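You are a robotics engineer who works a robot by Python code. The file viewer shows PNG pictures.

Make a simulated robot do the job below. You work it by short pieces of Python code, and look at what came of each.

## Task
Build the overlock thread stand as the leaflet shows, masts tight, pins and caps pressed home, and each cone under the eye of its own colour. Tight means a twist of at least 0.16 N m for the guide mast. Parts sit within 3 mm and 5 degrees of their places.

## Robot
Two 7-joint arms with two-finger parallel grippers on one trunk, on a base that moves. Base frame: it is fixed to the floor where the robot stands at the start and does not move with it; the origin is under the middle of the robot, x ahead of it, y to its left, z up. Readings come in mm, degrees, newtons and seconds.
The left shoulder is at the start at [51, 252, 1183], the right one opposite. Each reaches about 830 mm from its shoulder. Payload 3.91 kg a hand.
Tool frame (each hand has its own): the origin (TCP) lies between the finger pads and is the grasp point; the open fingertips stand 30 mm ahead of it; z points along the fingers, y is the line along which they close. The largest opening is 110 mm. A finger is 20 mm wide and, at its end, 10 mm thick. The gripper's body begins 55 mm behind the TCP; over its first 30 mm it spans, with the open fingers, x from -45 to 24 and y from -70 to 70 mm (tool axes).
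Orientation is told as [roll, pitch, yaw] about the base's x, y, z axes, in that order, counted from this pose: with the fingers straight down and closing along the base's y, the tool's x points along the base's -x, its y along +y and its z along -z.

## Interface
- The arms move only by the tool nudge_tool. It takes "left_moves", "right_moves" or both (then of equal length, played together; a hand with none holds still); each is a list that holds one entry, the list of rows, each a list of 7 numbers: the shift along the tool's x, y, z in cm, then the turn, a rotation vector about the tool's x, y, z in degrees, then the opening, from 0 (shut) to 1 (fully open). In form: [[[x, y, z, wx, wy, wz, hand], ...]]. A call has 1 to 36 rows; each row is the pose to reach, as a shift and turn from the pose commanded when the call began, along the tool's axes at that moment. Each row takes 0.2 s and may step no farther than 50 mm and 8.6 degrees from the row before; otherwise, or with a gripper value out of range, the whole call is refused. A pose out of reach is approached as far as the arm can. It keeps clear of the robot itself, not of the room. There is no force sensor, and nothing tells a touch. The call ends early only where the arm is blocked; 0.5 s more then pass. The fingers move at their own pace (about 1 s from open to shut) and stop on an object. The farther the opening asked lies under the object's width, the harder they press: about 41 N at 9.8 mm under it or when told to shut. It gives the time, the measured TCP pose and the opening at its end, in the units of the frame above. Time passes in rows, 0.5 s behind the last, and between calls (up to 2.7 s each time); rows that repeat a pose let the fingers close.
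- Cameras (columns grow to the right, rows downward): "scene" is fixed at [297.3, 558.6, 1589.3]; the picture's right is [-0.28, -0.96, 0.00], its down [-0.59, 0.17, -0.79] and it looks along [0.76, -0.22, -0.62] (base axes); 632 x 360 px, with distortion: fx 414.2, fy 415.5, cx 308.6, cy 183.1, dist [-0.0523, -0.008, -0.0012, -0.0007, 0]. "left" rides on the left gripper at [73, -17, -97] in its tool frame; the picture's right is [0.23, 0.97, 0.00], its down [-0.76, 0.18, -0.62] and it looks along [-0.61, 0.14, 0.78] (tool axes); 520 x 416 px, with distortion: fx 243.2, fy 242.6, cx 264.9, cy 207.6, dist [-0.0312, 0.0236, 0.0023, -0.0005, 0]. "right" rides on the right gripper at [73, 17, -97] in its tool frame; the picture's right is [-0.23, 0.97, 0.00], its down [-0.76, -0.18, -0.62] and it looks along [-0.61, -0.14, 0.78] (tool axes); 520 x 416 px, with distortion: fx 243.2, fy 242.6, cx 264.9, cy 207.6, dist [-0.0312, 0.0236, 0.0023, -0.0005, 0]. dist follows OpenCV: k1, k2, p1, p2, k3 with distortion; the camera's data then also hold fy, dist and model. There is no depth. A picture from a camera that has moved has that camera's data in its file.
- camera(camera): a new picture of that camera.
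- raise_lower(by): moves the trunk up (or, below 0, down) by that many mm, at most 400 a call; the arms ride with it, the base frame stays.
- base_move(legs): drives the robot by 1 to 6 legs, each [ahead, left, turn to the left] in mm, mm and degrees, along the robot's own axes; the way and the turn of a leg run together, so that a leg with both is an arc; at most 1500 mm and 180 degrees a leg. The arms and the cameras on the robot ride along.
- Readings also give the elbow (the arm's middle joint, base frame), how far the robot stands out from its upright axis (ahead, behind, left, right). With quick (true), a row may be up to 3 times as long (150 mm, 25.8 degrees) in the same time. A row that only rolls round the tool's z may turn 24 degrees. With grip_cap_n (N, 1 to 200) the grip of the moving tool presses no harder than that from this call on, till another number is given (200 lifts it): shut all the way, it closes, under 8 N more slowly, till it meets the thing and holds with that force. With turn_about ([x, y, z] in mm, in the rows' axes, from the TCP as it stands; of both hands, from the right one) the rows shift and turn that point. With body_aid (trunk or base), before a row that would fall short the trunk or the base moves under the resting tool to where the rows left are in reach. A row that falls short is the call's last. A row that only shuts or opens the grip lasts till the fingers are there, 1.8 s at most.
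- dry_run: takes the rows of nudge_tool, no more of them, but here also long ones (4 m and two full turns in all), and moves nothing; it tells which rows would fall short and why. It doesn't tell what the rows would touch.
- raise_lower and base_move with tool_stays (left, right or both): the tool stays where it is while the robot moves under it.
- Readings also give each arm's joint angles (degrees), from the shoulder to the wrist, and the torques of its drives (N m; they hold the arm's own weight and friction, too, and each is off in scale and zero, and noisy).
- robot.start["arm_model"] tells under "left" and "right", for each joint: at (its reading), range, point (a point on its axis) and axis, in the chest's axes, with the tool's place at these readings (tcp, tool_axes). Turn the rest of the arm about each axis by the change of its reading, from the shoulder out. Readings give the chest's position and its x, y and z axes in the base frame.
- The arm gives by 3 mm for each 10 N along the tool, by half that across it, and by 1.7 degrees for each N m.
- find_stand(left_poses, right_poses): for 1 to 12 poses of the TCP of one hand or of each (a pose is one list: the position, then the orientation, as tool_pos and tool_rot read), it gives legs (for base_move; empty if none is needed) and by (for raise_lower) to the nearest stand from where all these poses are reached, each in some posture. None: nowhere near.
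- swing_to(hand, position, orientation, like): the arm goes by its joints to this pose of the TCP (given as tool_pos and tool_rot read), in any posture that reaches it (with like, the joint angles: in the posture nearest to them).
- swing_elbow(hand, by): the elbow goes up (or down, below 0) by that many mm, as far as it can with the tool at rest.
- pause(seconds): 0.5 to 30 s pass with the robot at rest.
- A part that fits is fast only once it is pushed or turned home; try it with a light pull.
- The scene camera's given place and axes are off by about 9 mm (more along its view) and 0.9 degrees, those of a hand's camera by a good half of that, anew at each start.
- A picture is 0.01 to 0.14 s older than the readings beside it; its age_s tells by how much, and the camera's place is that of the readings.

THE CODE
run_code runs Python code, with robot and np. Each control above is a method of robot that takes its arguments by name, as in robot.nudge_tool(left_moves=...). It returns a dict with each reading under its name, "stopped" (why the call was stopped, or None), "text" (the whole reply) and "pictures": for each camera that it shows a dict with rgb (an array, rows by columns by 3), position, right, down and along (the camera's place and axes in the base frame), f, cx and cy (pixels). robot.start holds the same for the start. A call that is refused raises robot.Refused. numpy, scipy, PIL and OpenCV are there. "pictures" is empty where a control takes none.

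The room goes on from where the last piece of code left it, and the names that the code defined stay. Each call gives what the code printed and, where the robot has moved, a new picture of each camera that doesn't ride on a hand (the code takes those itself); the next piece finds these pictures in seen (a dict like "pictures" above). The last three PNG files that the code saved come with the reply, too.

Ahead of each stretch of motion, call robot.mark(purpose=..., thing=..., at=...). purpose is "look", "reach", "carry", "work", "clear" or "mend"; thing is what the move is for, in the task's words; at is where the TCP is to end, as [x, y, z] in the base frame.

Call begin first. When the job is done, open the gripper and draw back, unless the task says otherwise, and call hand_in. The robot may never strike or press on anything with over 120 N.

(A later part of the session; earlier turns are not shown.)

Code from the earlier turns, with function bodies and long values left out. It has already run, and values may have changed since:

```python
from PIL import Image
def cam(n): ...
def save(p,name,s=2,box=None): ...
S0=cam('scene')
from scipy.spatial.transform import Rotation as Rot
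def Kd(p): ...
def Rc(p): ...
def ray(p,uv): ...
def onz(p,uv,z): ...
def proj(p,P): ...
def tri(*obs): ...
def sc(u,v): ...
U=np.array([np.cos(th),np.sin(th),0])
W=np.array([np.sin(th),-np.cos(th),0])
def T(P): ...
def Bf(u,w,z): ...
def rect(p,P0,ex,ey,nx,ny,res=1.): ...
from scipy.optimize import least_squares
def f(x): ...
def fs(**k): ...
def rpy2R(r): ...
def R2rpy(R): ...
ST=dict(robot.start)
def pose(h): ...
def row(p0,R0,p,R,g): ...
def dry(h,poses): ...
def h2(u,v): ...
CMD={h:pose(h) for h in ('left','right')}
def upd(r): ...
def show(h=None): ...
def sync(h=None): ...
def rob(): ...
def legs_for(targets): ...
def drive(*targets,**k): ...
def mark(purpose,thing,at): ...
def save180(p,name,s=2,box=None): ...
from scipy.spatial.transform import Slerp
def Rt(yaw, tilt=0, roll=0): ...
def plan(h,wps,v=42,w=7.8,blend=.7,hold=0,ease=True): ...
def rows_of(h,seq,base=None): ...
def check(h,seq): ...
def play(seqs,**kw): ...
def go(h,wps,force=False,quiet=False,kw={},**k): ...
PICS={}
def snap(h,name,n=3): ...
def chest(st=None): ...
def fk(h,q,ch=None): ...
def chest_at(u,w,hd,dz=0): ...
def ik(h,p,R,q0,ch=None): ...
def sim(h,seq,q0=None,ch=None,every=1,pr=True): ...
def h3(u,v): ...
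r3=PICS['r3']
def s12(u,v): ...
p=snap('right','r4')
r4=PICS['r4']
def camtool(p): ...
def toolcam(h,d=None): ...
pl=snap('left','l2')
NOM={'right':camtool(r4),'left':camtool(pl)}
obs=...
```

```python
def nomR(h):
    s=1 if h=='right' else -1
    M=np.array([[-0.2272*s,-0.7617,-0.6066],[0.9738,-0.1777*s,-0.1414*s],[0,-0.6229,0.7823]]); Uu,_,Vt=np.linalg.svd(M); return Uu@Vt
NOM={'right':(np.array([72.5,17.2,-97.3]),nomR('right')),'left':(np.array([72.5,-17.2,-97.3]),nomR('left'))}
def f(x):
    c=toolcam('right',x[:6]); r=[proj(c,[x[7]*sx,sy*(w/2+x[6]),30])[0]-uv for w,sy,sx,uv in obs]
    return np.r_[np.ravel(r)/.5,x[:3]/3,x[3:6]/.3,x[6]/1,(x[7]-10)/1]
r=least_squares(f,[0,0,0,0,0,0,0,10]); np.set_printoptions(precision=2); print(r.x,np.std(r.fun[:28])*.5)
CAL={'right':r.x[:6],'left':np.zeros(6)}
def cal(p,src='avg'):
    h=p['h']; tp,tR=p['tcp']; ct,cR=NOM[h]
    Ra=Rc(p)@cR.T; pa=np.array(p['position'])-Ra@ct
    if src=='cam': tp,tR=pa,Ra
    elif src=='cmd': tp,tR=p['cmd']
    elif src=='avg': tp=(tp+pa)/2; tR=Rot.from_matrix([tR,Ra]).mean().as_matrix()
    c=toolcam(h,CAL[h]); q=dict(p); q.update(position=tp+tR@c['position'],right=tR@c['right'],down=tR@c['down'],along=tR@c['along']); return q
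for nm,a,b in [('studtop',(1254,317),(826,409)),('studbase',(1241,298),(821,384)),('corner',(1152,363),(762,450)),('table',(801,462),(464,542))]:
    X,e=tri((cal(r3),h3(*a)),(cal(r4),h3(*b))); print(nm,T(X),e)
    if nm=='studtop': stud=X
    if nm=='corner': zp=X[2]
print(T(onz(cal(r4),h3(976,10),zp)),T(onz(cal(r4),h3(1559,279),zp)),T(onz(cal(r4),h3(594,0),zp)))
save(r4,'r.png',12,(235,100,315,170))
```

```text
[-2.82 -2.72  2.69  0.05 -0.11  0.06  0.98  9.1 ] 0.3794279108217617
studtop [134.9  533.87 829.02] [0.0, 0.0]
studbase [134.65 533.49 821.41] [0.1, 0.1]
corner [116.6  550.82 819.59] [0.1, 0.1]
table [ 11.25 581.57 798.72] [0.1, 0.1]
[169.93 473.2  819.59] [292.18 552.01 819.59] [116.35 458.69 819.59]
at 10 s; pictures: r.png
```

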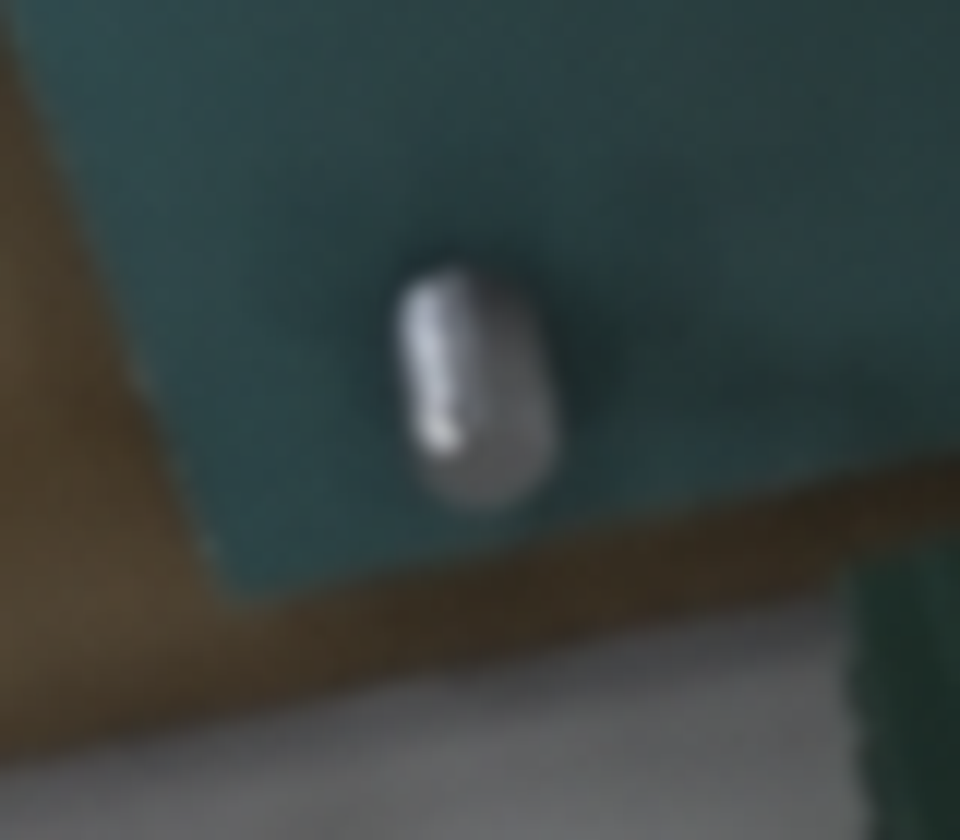

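```python
np.set_printoptions(precision=1)
def tip(P,R,d=30): return np.array(P)-R[:,2]*d
R=Rt(0,8); Pg=tip(Bf(134.9,534,823),R)
mark('reach','base of the thread stand (its near stud)',Pg)
go('right',[(Pg+[0,0,14],R,.28),(Pg,R,.28,10)],blend=.3)
p=snap('right','r5'); save(p,'r.png',6,(180,90,360,240)); print(ST['stands out'])
print(proj(cal(p),[stud,stud-[0,0,9.4]]))
```

```text
4 rows
right T [136.  529.8 853.9] rpy [  0.1  -8.1 -71. ] w 31.4 err(T) [1.1 0.  1.2] rot [-0.1 -0.1  0.4] elb [-157.5  402.9 1041.7] q [ 69.1  46.5 -23.2  50.3  40.3 -91.7  74.6]
[592.0, 280.0, 525.0, 649.0]
[[266.3 176.9]
 [265.7 166.9]]
at 11 s; pictures: scene, r.png
```

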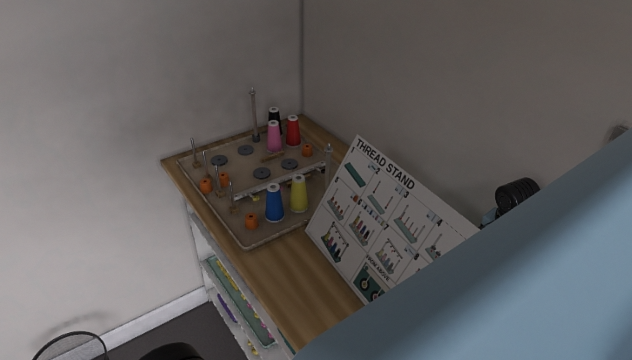

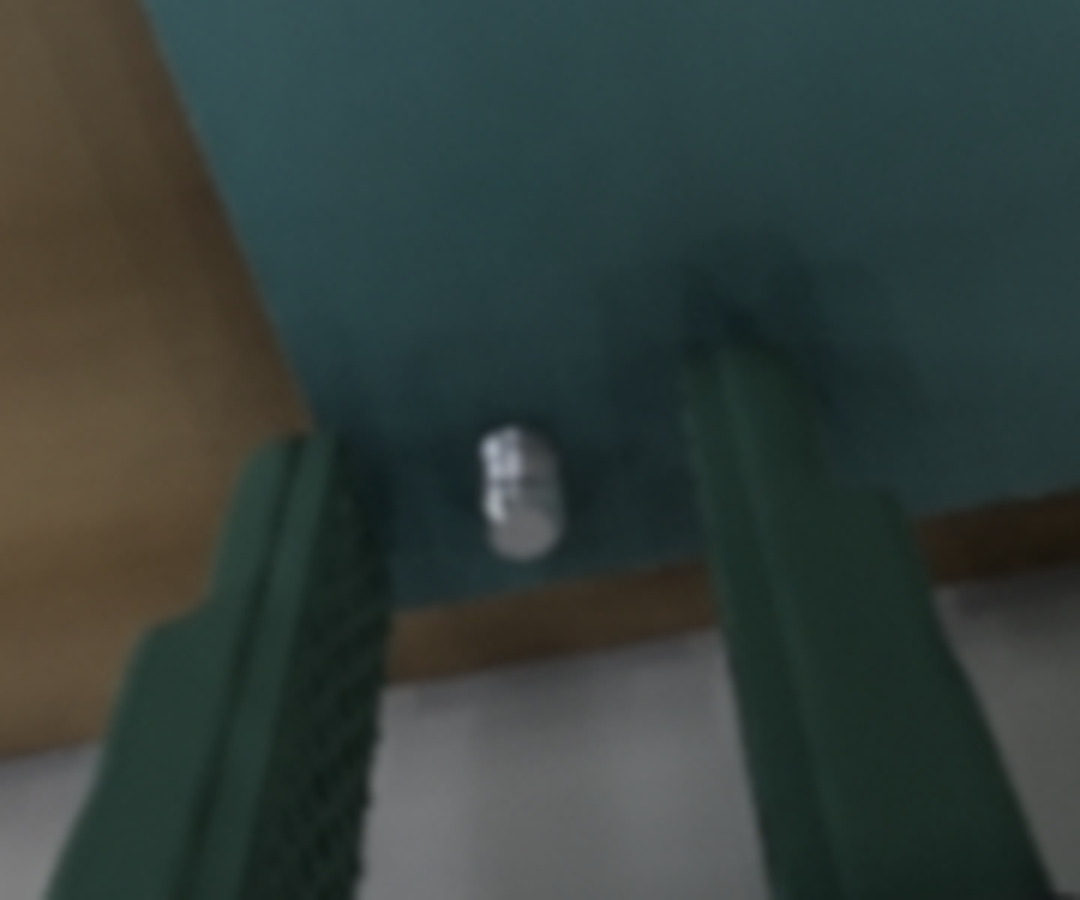

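```python
def grip(h,g,**kw):
    p,R=CMD[h]; r=play({h:[(p,R,g)]},**kw); show(h); return r
Pg=Pg-[0,0,1]
go('right',[(Pg,None,.28)],quiet=True) if False else None
r=play({'right':[(Pg,R,.2),(Pg,R,0)]}); show('right'); t0=np.array(ST['right_joint torques'])
pa=snap('right','r6')
mark('carry','base of the thread stand',Pg-185*U)
go('right',[(Pg-6*U,None,0,3)]); print(t0,ST['right_joint torques'])
pb=snap('right','r7')
def side(ps,name,s,box=None):
    ims=[]
    for p in ps:
        im=Image.fromarray(np.clip(p['rgb'],0,255).astype(np.uint8))
        if box: im=im.crop(box)
        ims.append(np.array(im.resize((int(im.width*s),int(im.height*s)),Image.LANCZOS)))
    Image.fromarray(np.concatenate(ims,1)).save(name)
side([pa,pb],'r.png',4,(130,90,340,260))
```

```text
right T [133.6 529.9 852.4] rpy [  0.1  -8.1 -71.2] w 7.2 err(T) [-1.3  0.   0.7] rot [-0.1 -0.1  0.2] elb [-159.   402.4 1043.4] q [ 68.9  46.6 -23.2  50.2  40.4 -91.6  74.6]
4 rows
right T [133.7 528.8 851.6] rpy [  0.8  -8.1 -71. ] w 7.2 err(T) [ 4.8 -1.  -0.1] rot [ 0.2 -0.8  0.5] elb [-162.4  406.7 1036.3] q [ 67.4  47.3 -22.4  52.5  41.  -91.5  75.2]
[16.6  9.6  4.   5.7 -0.1  0.6 -0. ] [13.04, 11.96, 3.2, 3.25, -0.41, -2.11, -0.05]
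at 13 s; pictures: scene, r.png
```

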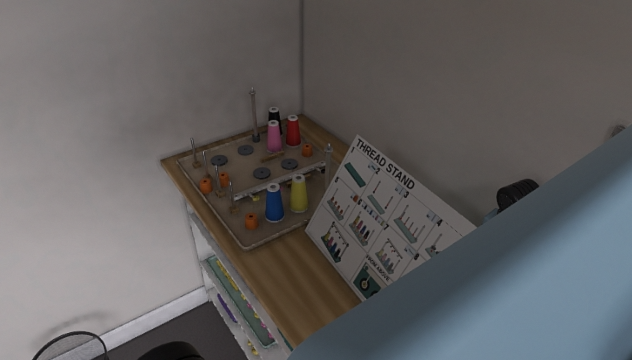

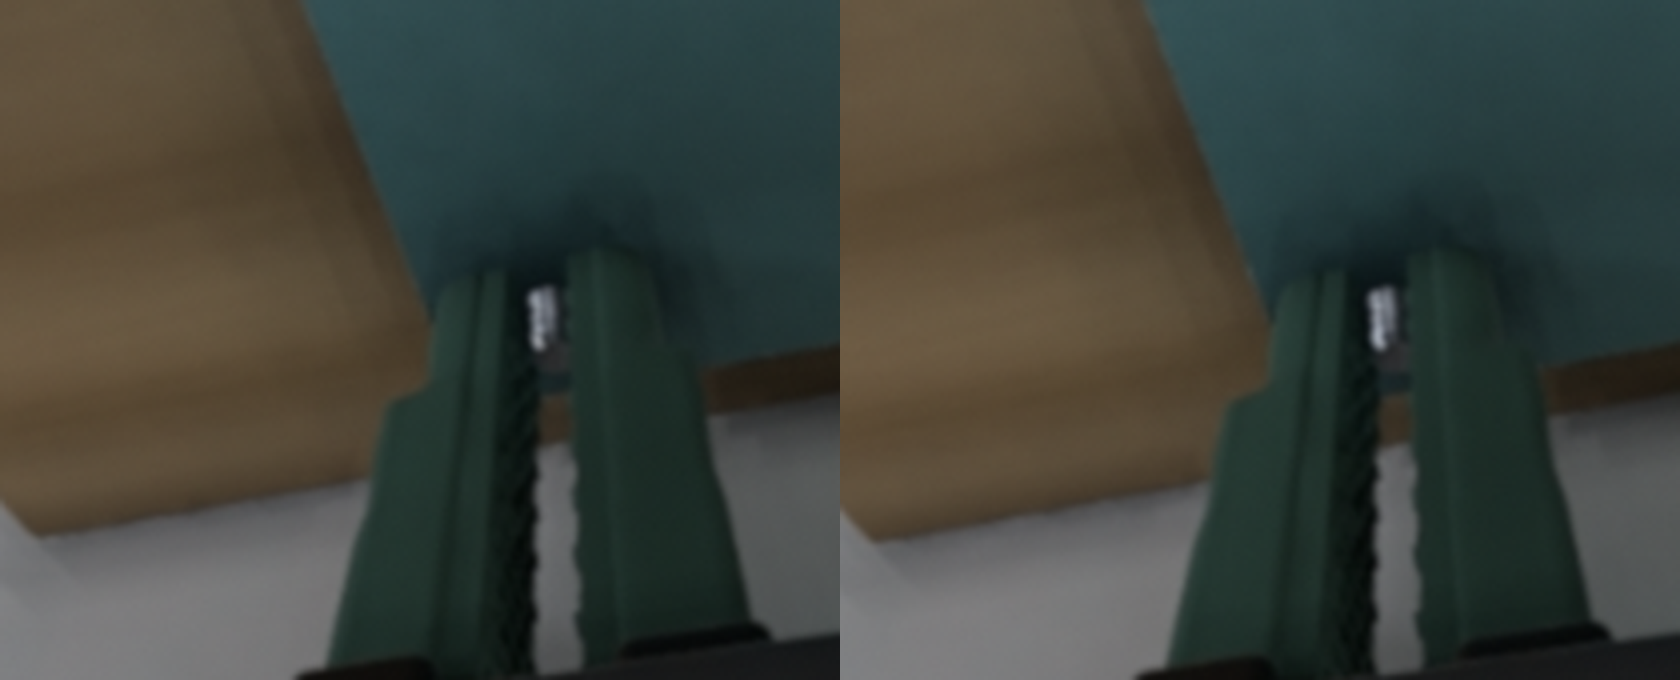

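```python
def jac(h,q=None):
    q=np.array(q if q is not None else ST[h+'_joint angles'],float); p,R,_=fk(h,q); J=np.zeros((6,7))
    for i in range(7):
        d=q.copy(); d[i]+=.01; p2,R2,_=fk(h,d); J[:3,i]=(p2-p)/1000/np.radians(.01); J[3:,i]=Rot.from_matrix(R2@R.T).as_rotvec()/np.radians(.01)
    return J
def force(h,tau0):
    J=jac(h); dt=np.array(ST[h+'_joint torques'])-tau0; wt=np.array([1,1,1,1,5,5,5.])
    F=np.linalg.lstsq((J[:3].T)*wt[:,None],dt*wt,rcond=None)[0]; return np.array([F@U,F@W,F[2]])
print(force('right',t0))
for d in (11,16):
    go('right',[(Pg-d*U,None,0,5)]); print(ST['right_joint torques'],force('right',t0))
    if T(pose('right')[0])[0]<130: break
pb=snap('right','r8')
side([pa,pb],'r.png',4,(130,90,340,260))
```

```text
[-14.   -2.4   1.6]
1 rows
right T [128.6 526.6 852.1] rpy [  0.9  -8.  -71. ] w 7.2 err(T) [ 4.7 -3.2  0.4] rot [ 0.3 -0.8  0.5] elb [-169.5  411.  1033.7] q [ 65.7  48.1 -21.7  54.8  41.7 -92.   76. ]
[12.49, 12.9, 3.22, 2.84, -0.85, -2.12, -0.03] [-14.5  -0.1   0.9]
at 14 s; pictures: scene, r.png
```

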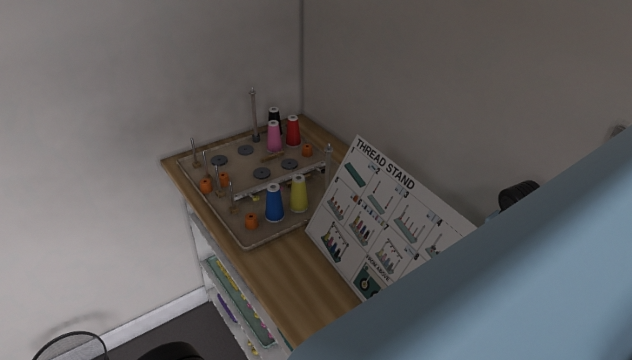

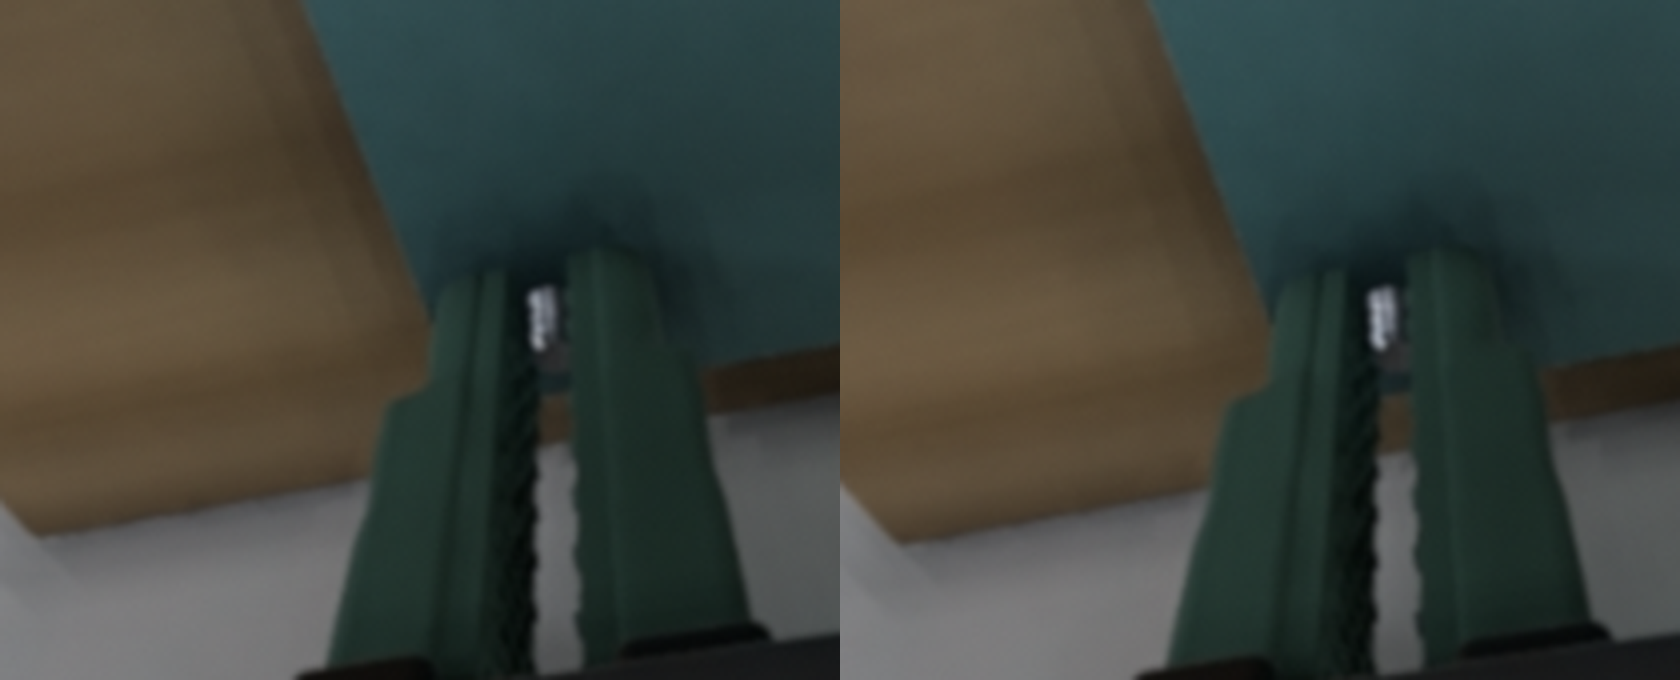

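```python
go('right',[(Pg-80*U-6*W,None,0,18)]); print(ST['right_joint torques'],force('right',t0))
p=snap('right','r9'); save(p,'r.png',3)
```

```text
5 rows
right T [ 59.2 522.5 852.1] rpy [  0.9  -8.  -71. ] w 7.2 err(T) [ 4.3 -1.4  0.4] rot [ 0.3 -0.8  0.5] elb [-252.5  448.3 1031.1] q [ 46.1  58.4 -14.6  76.5  51.3 -93.2  85. ]
[8.66, 16.08, 5.18, 2.18, -0.52, -1.97, -0.01] [-14.9   3.    0.2]
at 15 s; pictures: scene, r.png
```

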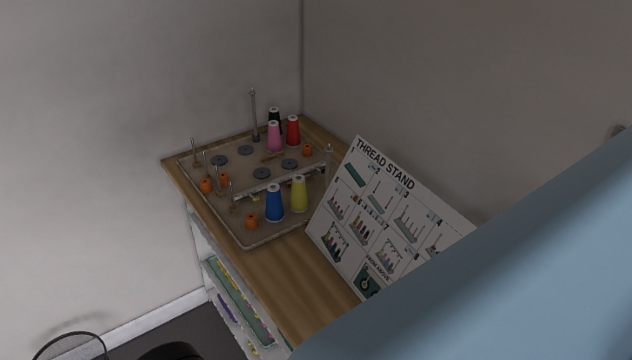

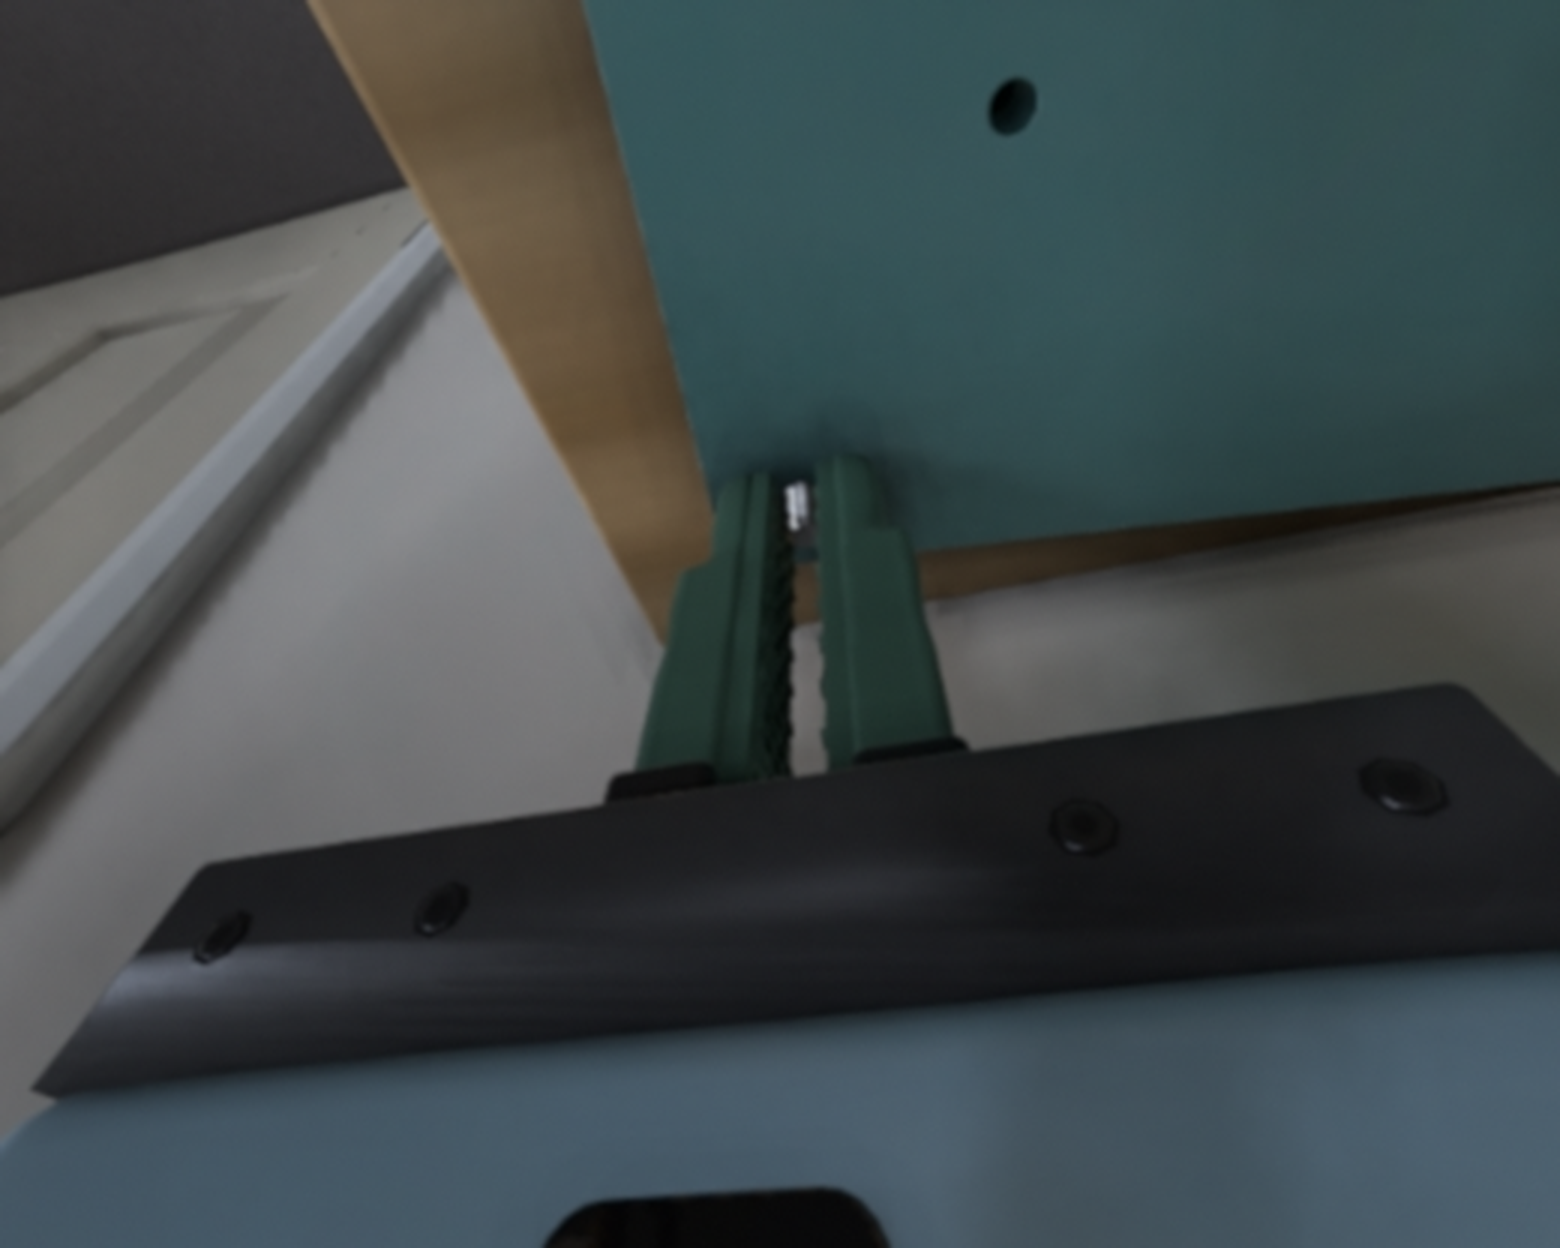

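```python
c=cal(PICS['r9']); ZP=819.6
pts=[T(onz(c,h3(*q),ZP)) for q in [(920,553),(1559,485),(583,0),(705,480),(1012,106),(990,112),(1036,100)]]
for q in pts: print(q)
print(np.degrees(np.arctan2(*(pts[1]-pts[0])[[1,0]])),np.degrees(np.arctan2(*(pts[2]-pts[3])[[0,1]])))
```

```text
[ 80.9 546.1 819.6]
[211.9 561.1 819.6]
[ 49.5 445.8 819.6]
[ 42.5 516.9 819.6]
[101.1 468.7 819.6]
[ 98.1 468.7 819.6]
[104.3 468.8 819.6]
6.5435861014505345 174.3238610148665
at 15 s; pictures: none, as the robot has not moved
```

```python
cm=CMD['right']
r=drive((-512,-78,18.7))
print(ST['right_joint torques'])
p=snap('right','r10'); save(p,'r.png',3)
```

```text
legs [[-110.3   -4.2    0. ]]
robot [-513.5  -75. ] heading 18.8 chest [-479.9  -76.5 1190.6] pitch 20.6 out [510.0, 280.0, 525.0, 643.0] travel [-442.0, 73.0] t 16.5
left T [-115.2 -249.3 1105.6] rpy [ 0.   0.  18.5] w 110.0 err(T) [0. 0. 0.] rot [0. 0. 0.] elb [-193.5 -531.4 1193.3] q [ 111.8   41.7  -68.6  120.1  101.  -108.4   80.2]
right T [-57.6 529.2 849.9] rpy [ -0.3  -8.1 -71.4] w 7.2 err(T) [0. 0. 0.] rot [0. 0. 0.] elb [-362.9  454.  1031.6] q [ 45.7  58.6 -14.6  76.4  51.3 -94.1  85.3]
[14.55, 14.24, 7.44, 5.57, -0.05, 1.34, -0.07]
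at 16 s; pictures: scene, r.png
```

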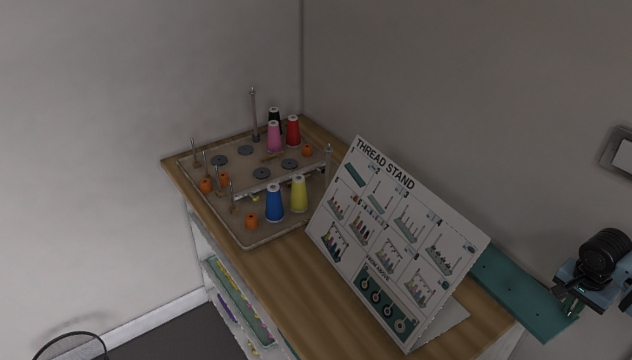

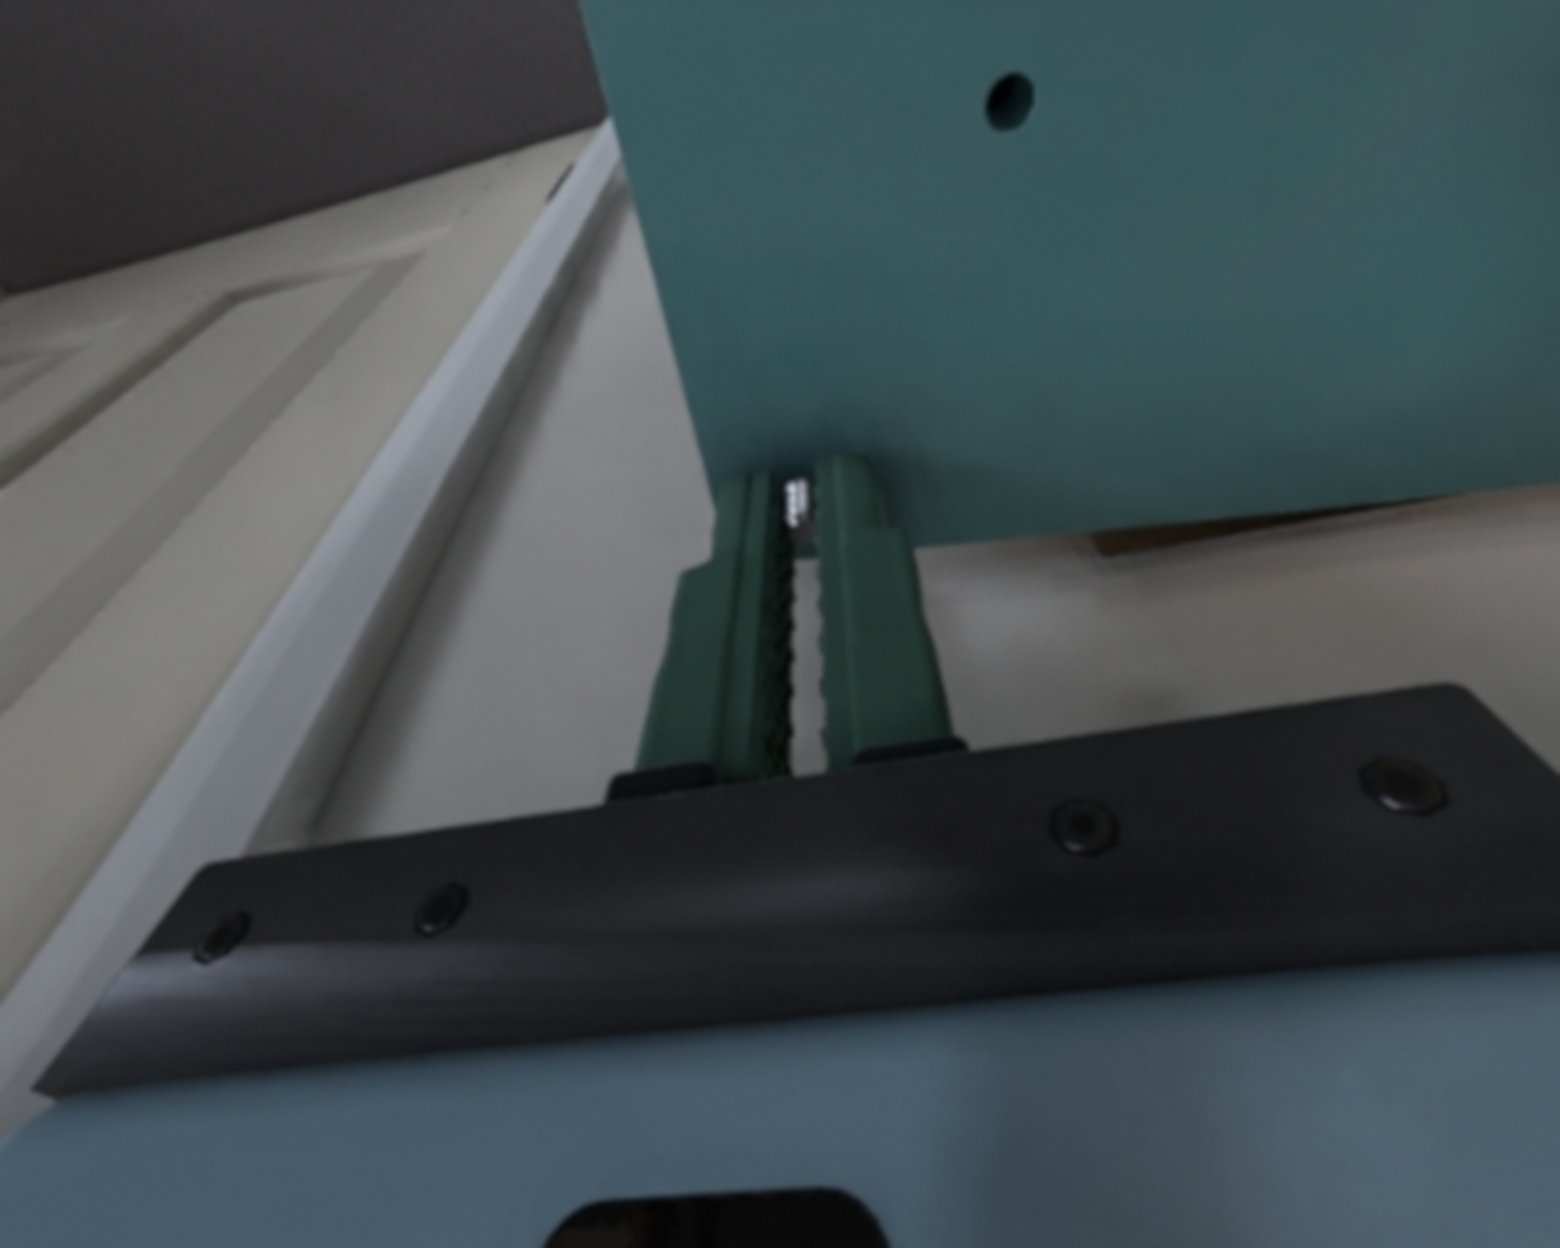

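```python
c=cal(PICS['r10'])
pts=[T(onz(c,h3(*q),ZP)) for q in [(915,548),(1559,483),(580,0),(706,480),(1009,101)]]
for q in pts: print(q)
print(np.degrees(np.arctan2(*(pts[1]-pts[0])[[1,0]])),np.degrees(np.arctan2(*(pts[2]-pts[3])[[0,1]])))
s=snap('scene','s10',6); save(s,'s.png',8,(450,230,610,360))
```

```text
[-37.5 549.1 819.6]
[ 88.2 563.5 819.6]
[-66.8 452.2 819.6]
[-74.  522.3 819.6]
[-16.6 474.4 819.6]
6.55582826088562 174.15240770834748
at 16 s; pictures: s.png
```

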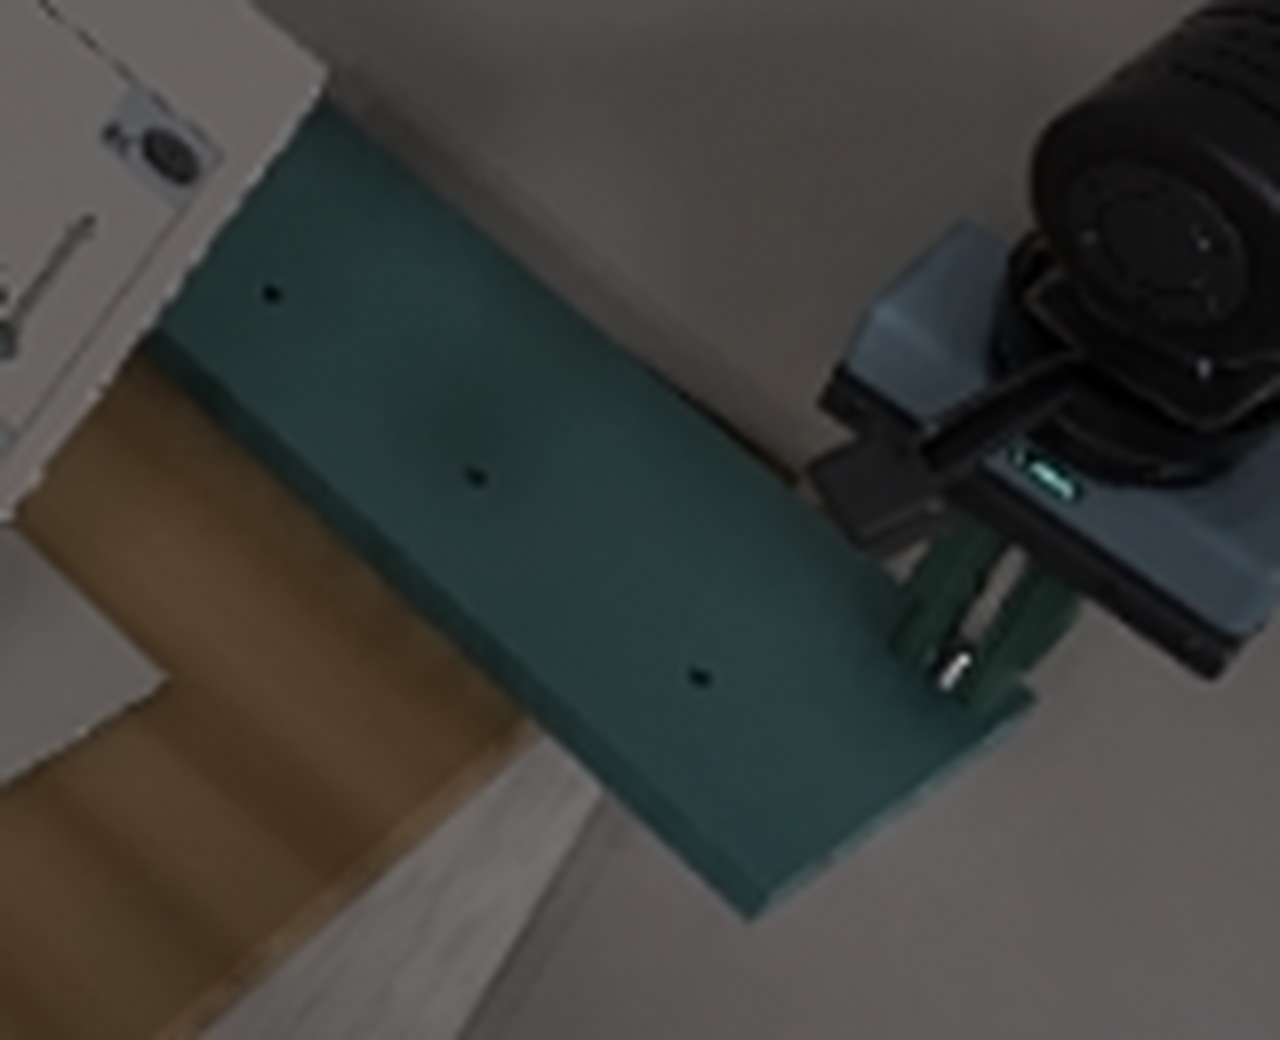

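```python
def crop(x0,y0,s): return lambda u,v:(x0+(u+.5)/s-.5,y0+(v+.5)/s-.5)
f8=crop(450,230,8)
pts=[T(onz(s,f8(*q),ZP)) for q in [(700,677),(476,477),(271,293),(756,900),(1035,692),(325,95),(160,320)]]
for q in pts: print(q)
print(np.linalg.norm(pts[0]-pts[1]),np.linalg.norm(pts[2]-pts[1]),np.linalg.norm(pts[3]-pts[4]))
def Rh(a,pitch=0):
    # horizontal tool pointing along +u turned by a toward +w; camera on the -w side; y up
    z=np.cos(np.radians(a))*U+np.sin(np.radians(a))*W; y=np.array([0,0,1.]); x=np.cross(y,z)
    return np.array([x,y,z]).T@Rot.from_euler('x',-pitch,degrees=True).as_matrix()
a=6.3; ax=np.array([np.cos(np.radians(a)),np.sin(np.radians(a)),0]); nx=np.array([-ax[1],ax[0],0])
cb=np.array([-76.5,544.6,809.2]); endc=cb-58*nx; print(endc)
Ppre=Bf(*(endc-45*ax)); Pin=Bf(*(endc+42*ax)); print(T(Ppre),T(Pin))
p0,R0=CMD['right']
Rmid=Slerp([0,1],Rot.from_matrix([R0,Rh(a)]))([.3,.8]).as_matrix()
seq=plan('right',[(p0+[0,0,20],R0,.3,15),(Bf(-110,505,868),Rmid[0],.4),(Bf(-140,482,825),Rmid[1],.45),(Ppre,Rh(a),.45),(Pin,Rh(a),.45)])
_=sim('right',seq,every=2); print(check('right',seq))
```

```text
[-11.9 462.5 819.6]
[ 65.9 470.9 819.6]
[144.5 479.8 819.6]
[-59.5 412.9 819.6]
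[-71.6 534.1 819.6]
[186.2 563.9 819.6]
[157.8 443.5 819.6]
78.25037693830889 79.12035528800573 121.77191491116204
[-70.1 487.  809.2]
[-114.9  482.   809.2] [-28.4 491.6 809.2]
0 [-58.2 529.  856.8] e 0.0 elb [-363.3  457.2 1032.3] wr [ -58.2  502.2 1045. ] [ 45.6  59.1 -14.2  77.5  51.6 -94.6  85.8]
2 [-75.4 521.  869. ] e 0.0 elb [-411.8  472.1 1037.3] wr [-104.5  494.7 1055. ] [ 29.4  63.2  -1.9  89.9  55.2 -87.1  91.1]
4 [-103.8  507.6  867.1] e 0.0 elb [-486.7  454.5 1000.9] wr [-181.6  482.3 1038.7] [  5.2  54.9  22.6 104.5  50.2 -75.7  91.2]
6 [-118.7  498.3  855.5] e 0.0 elb [-540.   413.1  961.7] wr [-239.8  474.1  999.9] [ -4.   42.8  31.8 110.5  46.6 -60.3  85.6]
8 [-129.1  490.4  840.6] e 0.0 elb [-577.8  370.7  938.2] wr [-284.7  467.3  947.4] [ -8.9  33.   34.  110.5  50.3 -40.4  75.6]
10 [-135.8  483.3  825.9] e 0.0 elb [-603.2  387.4  967.2] wr [-314.4  461.4  887. ] [-17.5  37.3  25.7 105.2  67.3  -8.2  64.7]
12 [-115.9  482.6  812.9] e 0.0 elb [-565.3  426.   987.8] wr [-304.2  461.5  826.9] [-13.9  48.1   7.5  93.4  58.8  24.   81.5]
14 [-49.1 489.3 809.2] e 0.0 elb [-501.9  424.   963.4] wr [-238.1  468.4  809.3] [ 3.7 48.6 -3.6 81.4 54.5 26.5 86.6]
15 [-28.4 491.6 809.2] e 0.0 elb [-482.7  423.   959.5] wr [-217.3  470.7  809.2] [ 8.7 48.6 -6.5 78.1 53.5 25.7 87.8]
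every row is in reach
at 16 s; pictures: scene
```

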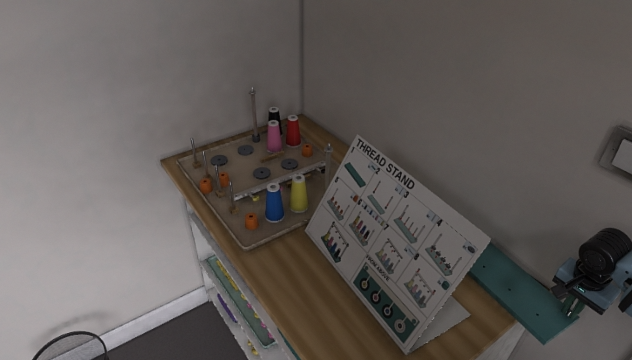

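```python
ZT=798.7
print([T(onz(cal(PICS['r9']),h3(*q),ZT)) for q in [(308,0),(480,310),(660,640)]])
endc=cb-60*nx; Ppre=Bf(*(endc-45*ax)); Pin=Bf(*(endc+42*ax))
mark('reach','base of the thread stand (overhanging end)',Pin)
play({'right':[(p0,R0,.2)]})
go('right',[(p0+[0,0,20],R0,.3,15),(Bf(-110,505,868),Rmid[0],.4),(Bf(-140,481,825),Rmid[1],.45),(Ppre,Rh(a),.45)])
p=snap('right','r11'); save(p,'r.png',3); print(ST['stands out'],ST['right_joint torques'])
```

```text
[array([  8.1, 438.8, 798.7]), array([  8.5, 483.7, 798.7]), array([  9.1, 578.3, 798.7])]
14 rows
right T [-114.9  480.5  808.4] rpy [ 89.8   0.2 -78. ] w 49.2 err(T) [-0.2  0.5 -0.8] rot [ 0.2  0.2 -0.3] elb [-550.5  433.8  996.3] q [-11.9  51.3   0.3  90.2  63.2  33.7  80.3]
[442.0, 280.0, 525.0, 599.0] [1.4, 10.44, 5.49, 4.1, -0.04, 0.97, -0.09]
at 20 s; pictures: scene, r.png
```

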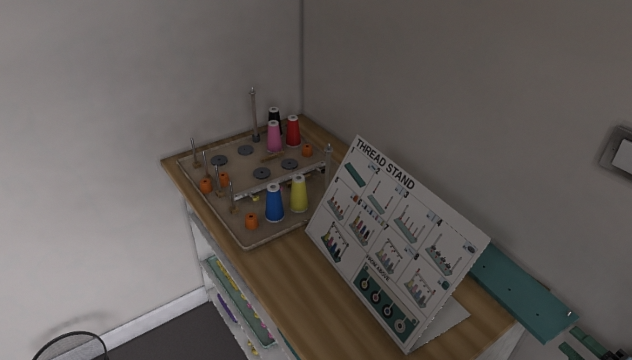

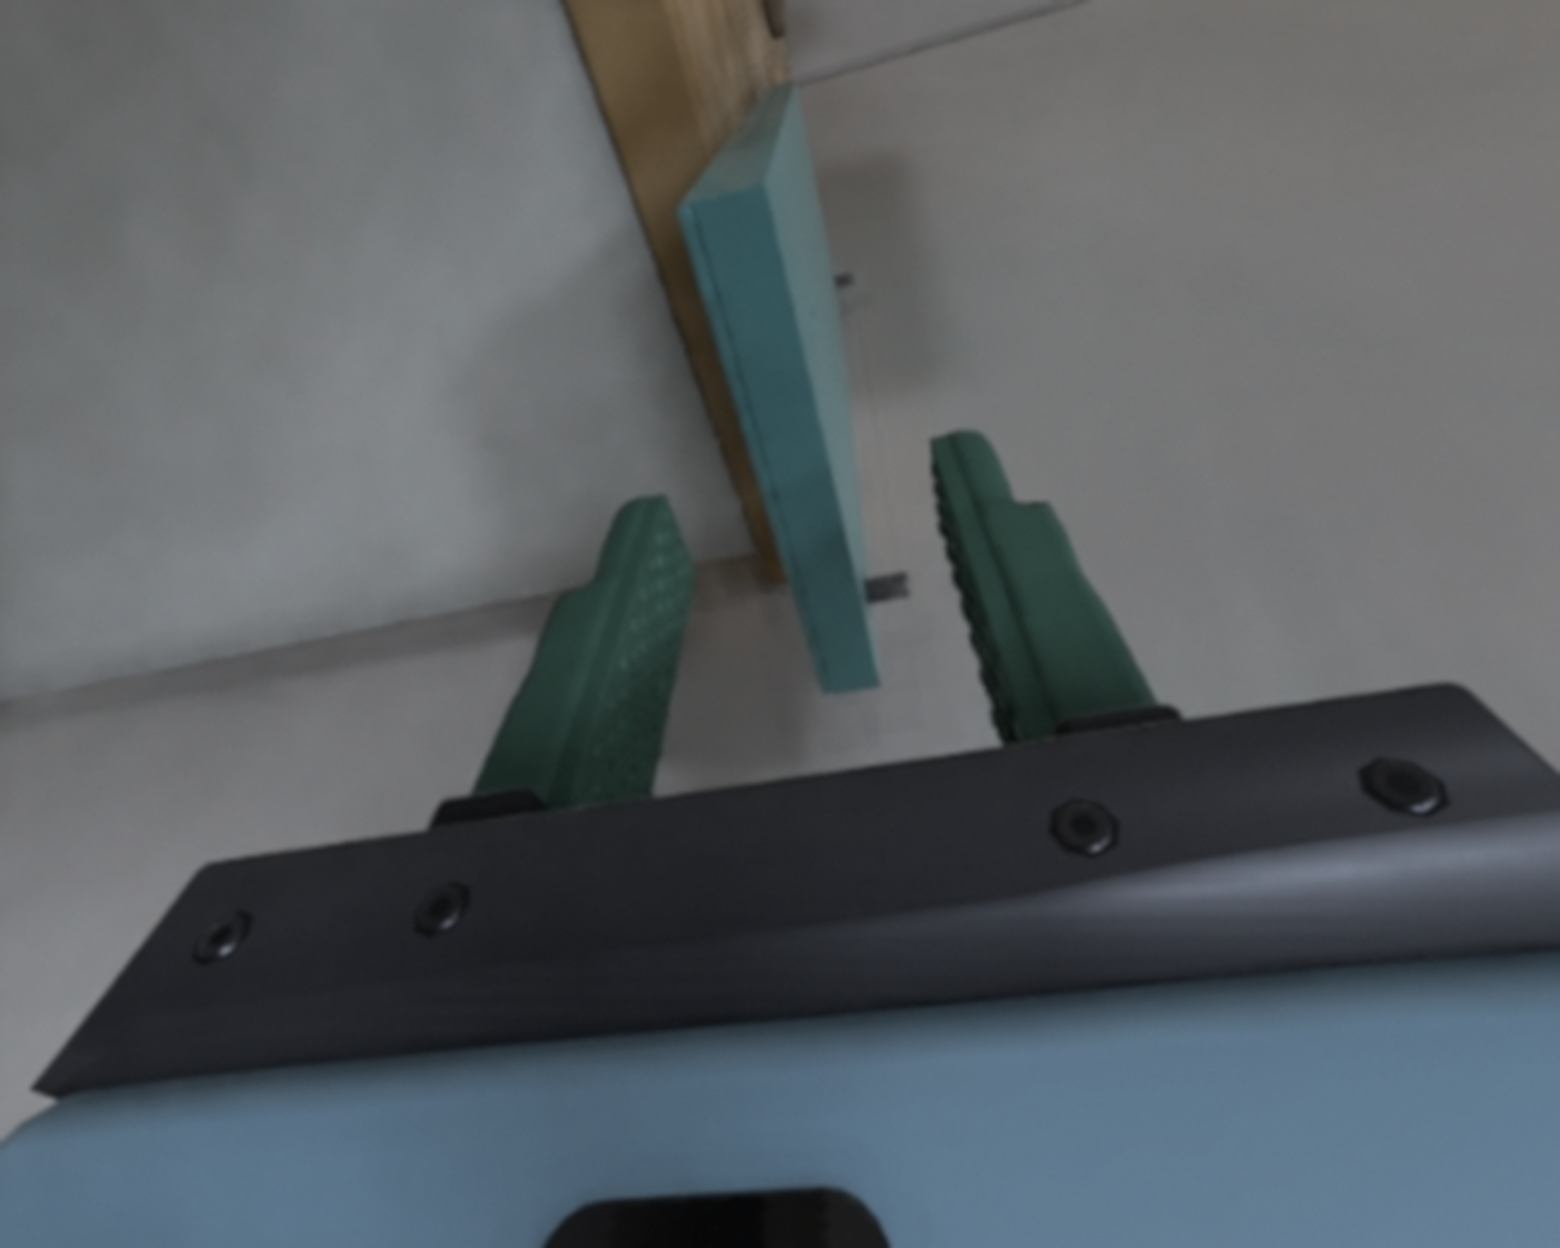

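```python
c=cal(PICS['r11'])
def onplane(p,uv,P0,n):
    o,v=ray(p,uv); return o+v*((P0-o)@n)/(v@n)
axb=ax[0]*U+ax[1]*W
E=[T(onplane(c,h3(*q),Bf(*endc),axb)) for q in [(764,184),(679,210),(879,686),(823,693)]]
for q in E: print(q)
print('stud',[T(onplane(c,h3(*q),Bf(*endc)+18*axb,axb)) for q in [(866,590),(907,585)]])
zc=np.mean(E,0)[2]; print(zc)
Pin=Bf(*(endc+43*ax)); Pin[2]=zc
go('right',[(Pin,Rh(a),.42,25)]); tfree=np.array(ST['right_joint torques'])
grip('right',0); print(tfree,ST['right_joint torques'])
p=snap('right','r12'); save(p,'r.png',2)
```

```text
[-64.  431.7 814.1]
[-64.1 432.1 799.2]
[-77.  549.3 813.9]
[-76.9 548.4 799. ]
stud [array([-57.1, 532.9, 814.9]), array([-57.2, 533.8, 825.8])]
806.5299666822974
5 rows
right T [-25.2 488.1 806.2] rpy [ 90.    0.3 -78. ] w 46.9 err(T) [ 2.  -1.6 -0.3] rot [ 0.3  0.1 -0.3] elb [-475.7  427.1  965.7] q [  9.9  50.5 -10.5  77.5  59.4  27.9  84.3]
right T [-25.6 488.4 807. ] rpy [ 90.5   0.1 -78. ] w 15.9 err(T) [ 1.6 -1.3  0.5] rot [ 0.2 -0.5 -0.3] elb [-476.2  424.9  965. ] q [ 10.   50.3 -10.6  77.3  59.2  28.5  84.3]
[ 5.5 12.8  5.8  4.2  0.   0.9 -0.1] [5.07, 11.66, 5.74, 3.54, 0.2, 0.04, -0.54]
at 23 s; pictures: scene, r.png
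```

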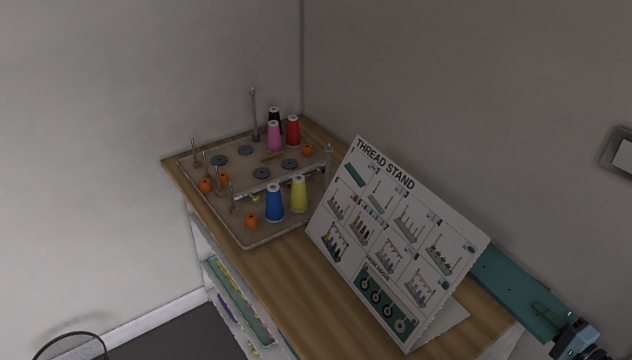

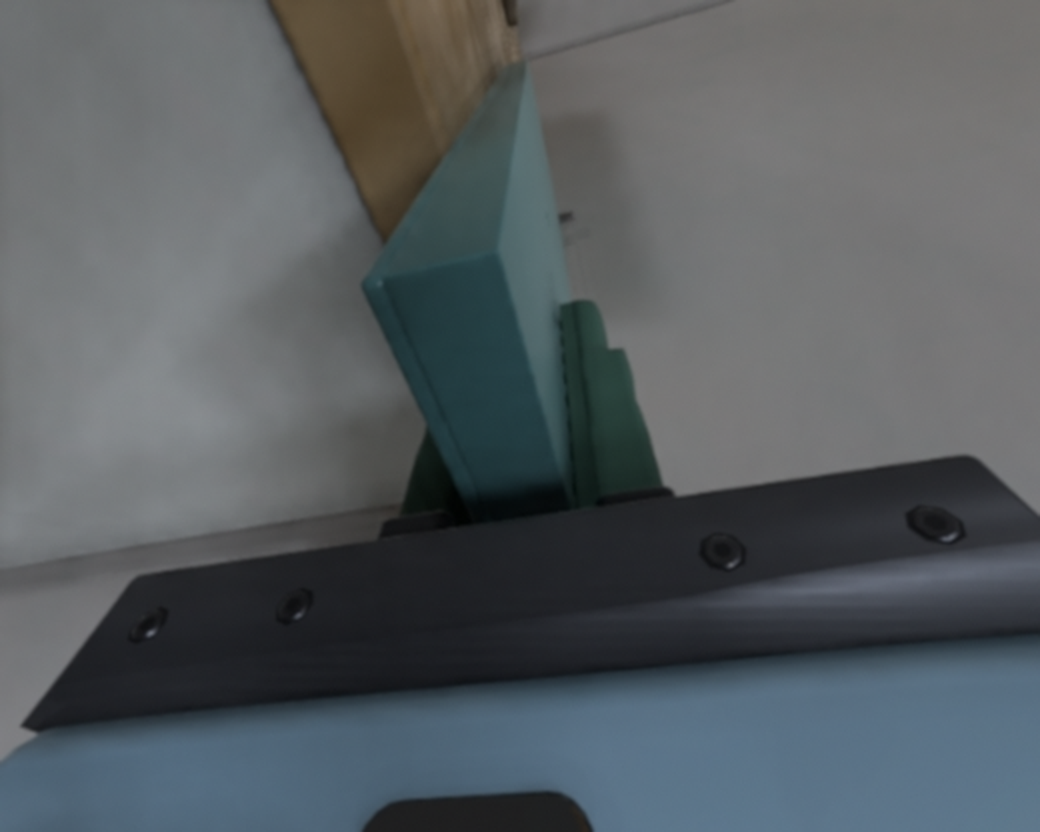

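```python
print([T(onplane(c,h3(*q),Bf(8.5,0,0),U)) for q in [(662,0),(700,150),(563,0),(650,240)]])
c12=cal(PICS['r12'])
print([T(onplane(c12,h2(*q),Bf(8.5,0,0),U)) for q in [(388,0),(437,160)]])
def showtilt(h='right'):
    p,R=pose(h); print('pitch up %.2f roll %.2f'%(np.degrees(np.arcsin(R[2,2])),np.degrees(np.arcsin(R[2,0]))),ST[h+'_joint torques'],force(h,tfree))
mark('carry','base of the thread stand',Bf(-28,95,807))
go('right',[(Pin+[0,0,10],Rh(a,3),0,4)],w=1); showtilt()
p=snap('right','r13'); side([PICS['r12'],p],'r.png',4,(130,0,340,200))
```

```text
[array([  8.5, 408.8, 796.6]), array([  8.5, 437.6, 795.6]), array([  8.5, 403.8, 775.7]), array([  8.5, 454.2, 776.1])]
[array([  8.5, 411.2, 797.1]), array([  8.5, 439.8, 796. ])]
5 rows
right T [-27.4 489.2 811.6] rpy [ 89.8   0.2 -77.8] w 15.8 err(T) [-0.2 -0.5 -4.9] rot [-0.5  3.2 -0.1] elb [-481.1  429.   969.6] q [ 8.8 50.8 -9.3 78.9 60.1 27.2 83.6]
pitch up -0.20 roll 0.20 [14.34, 17.93, 12.77, 9.53, -0.16, 5.61, -0.06] [-6.9 -1.8 24.2]
at 24 s; pictures: scene, r.png
```

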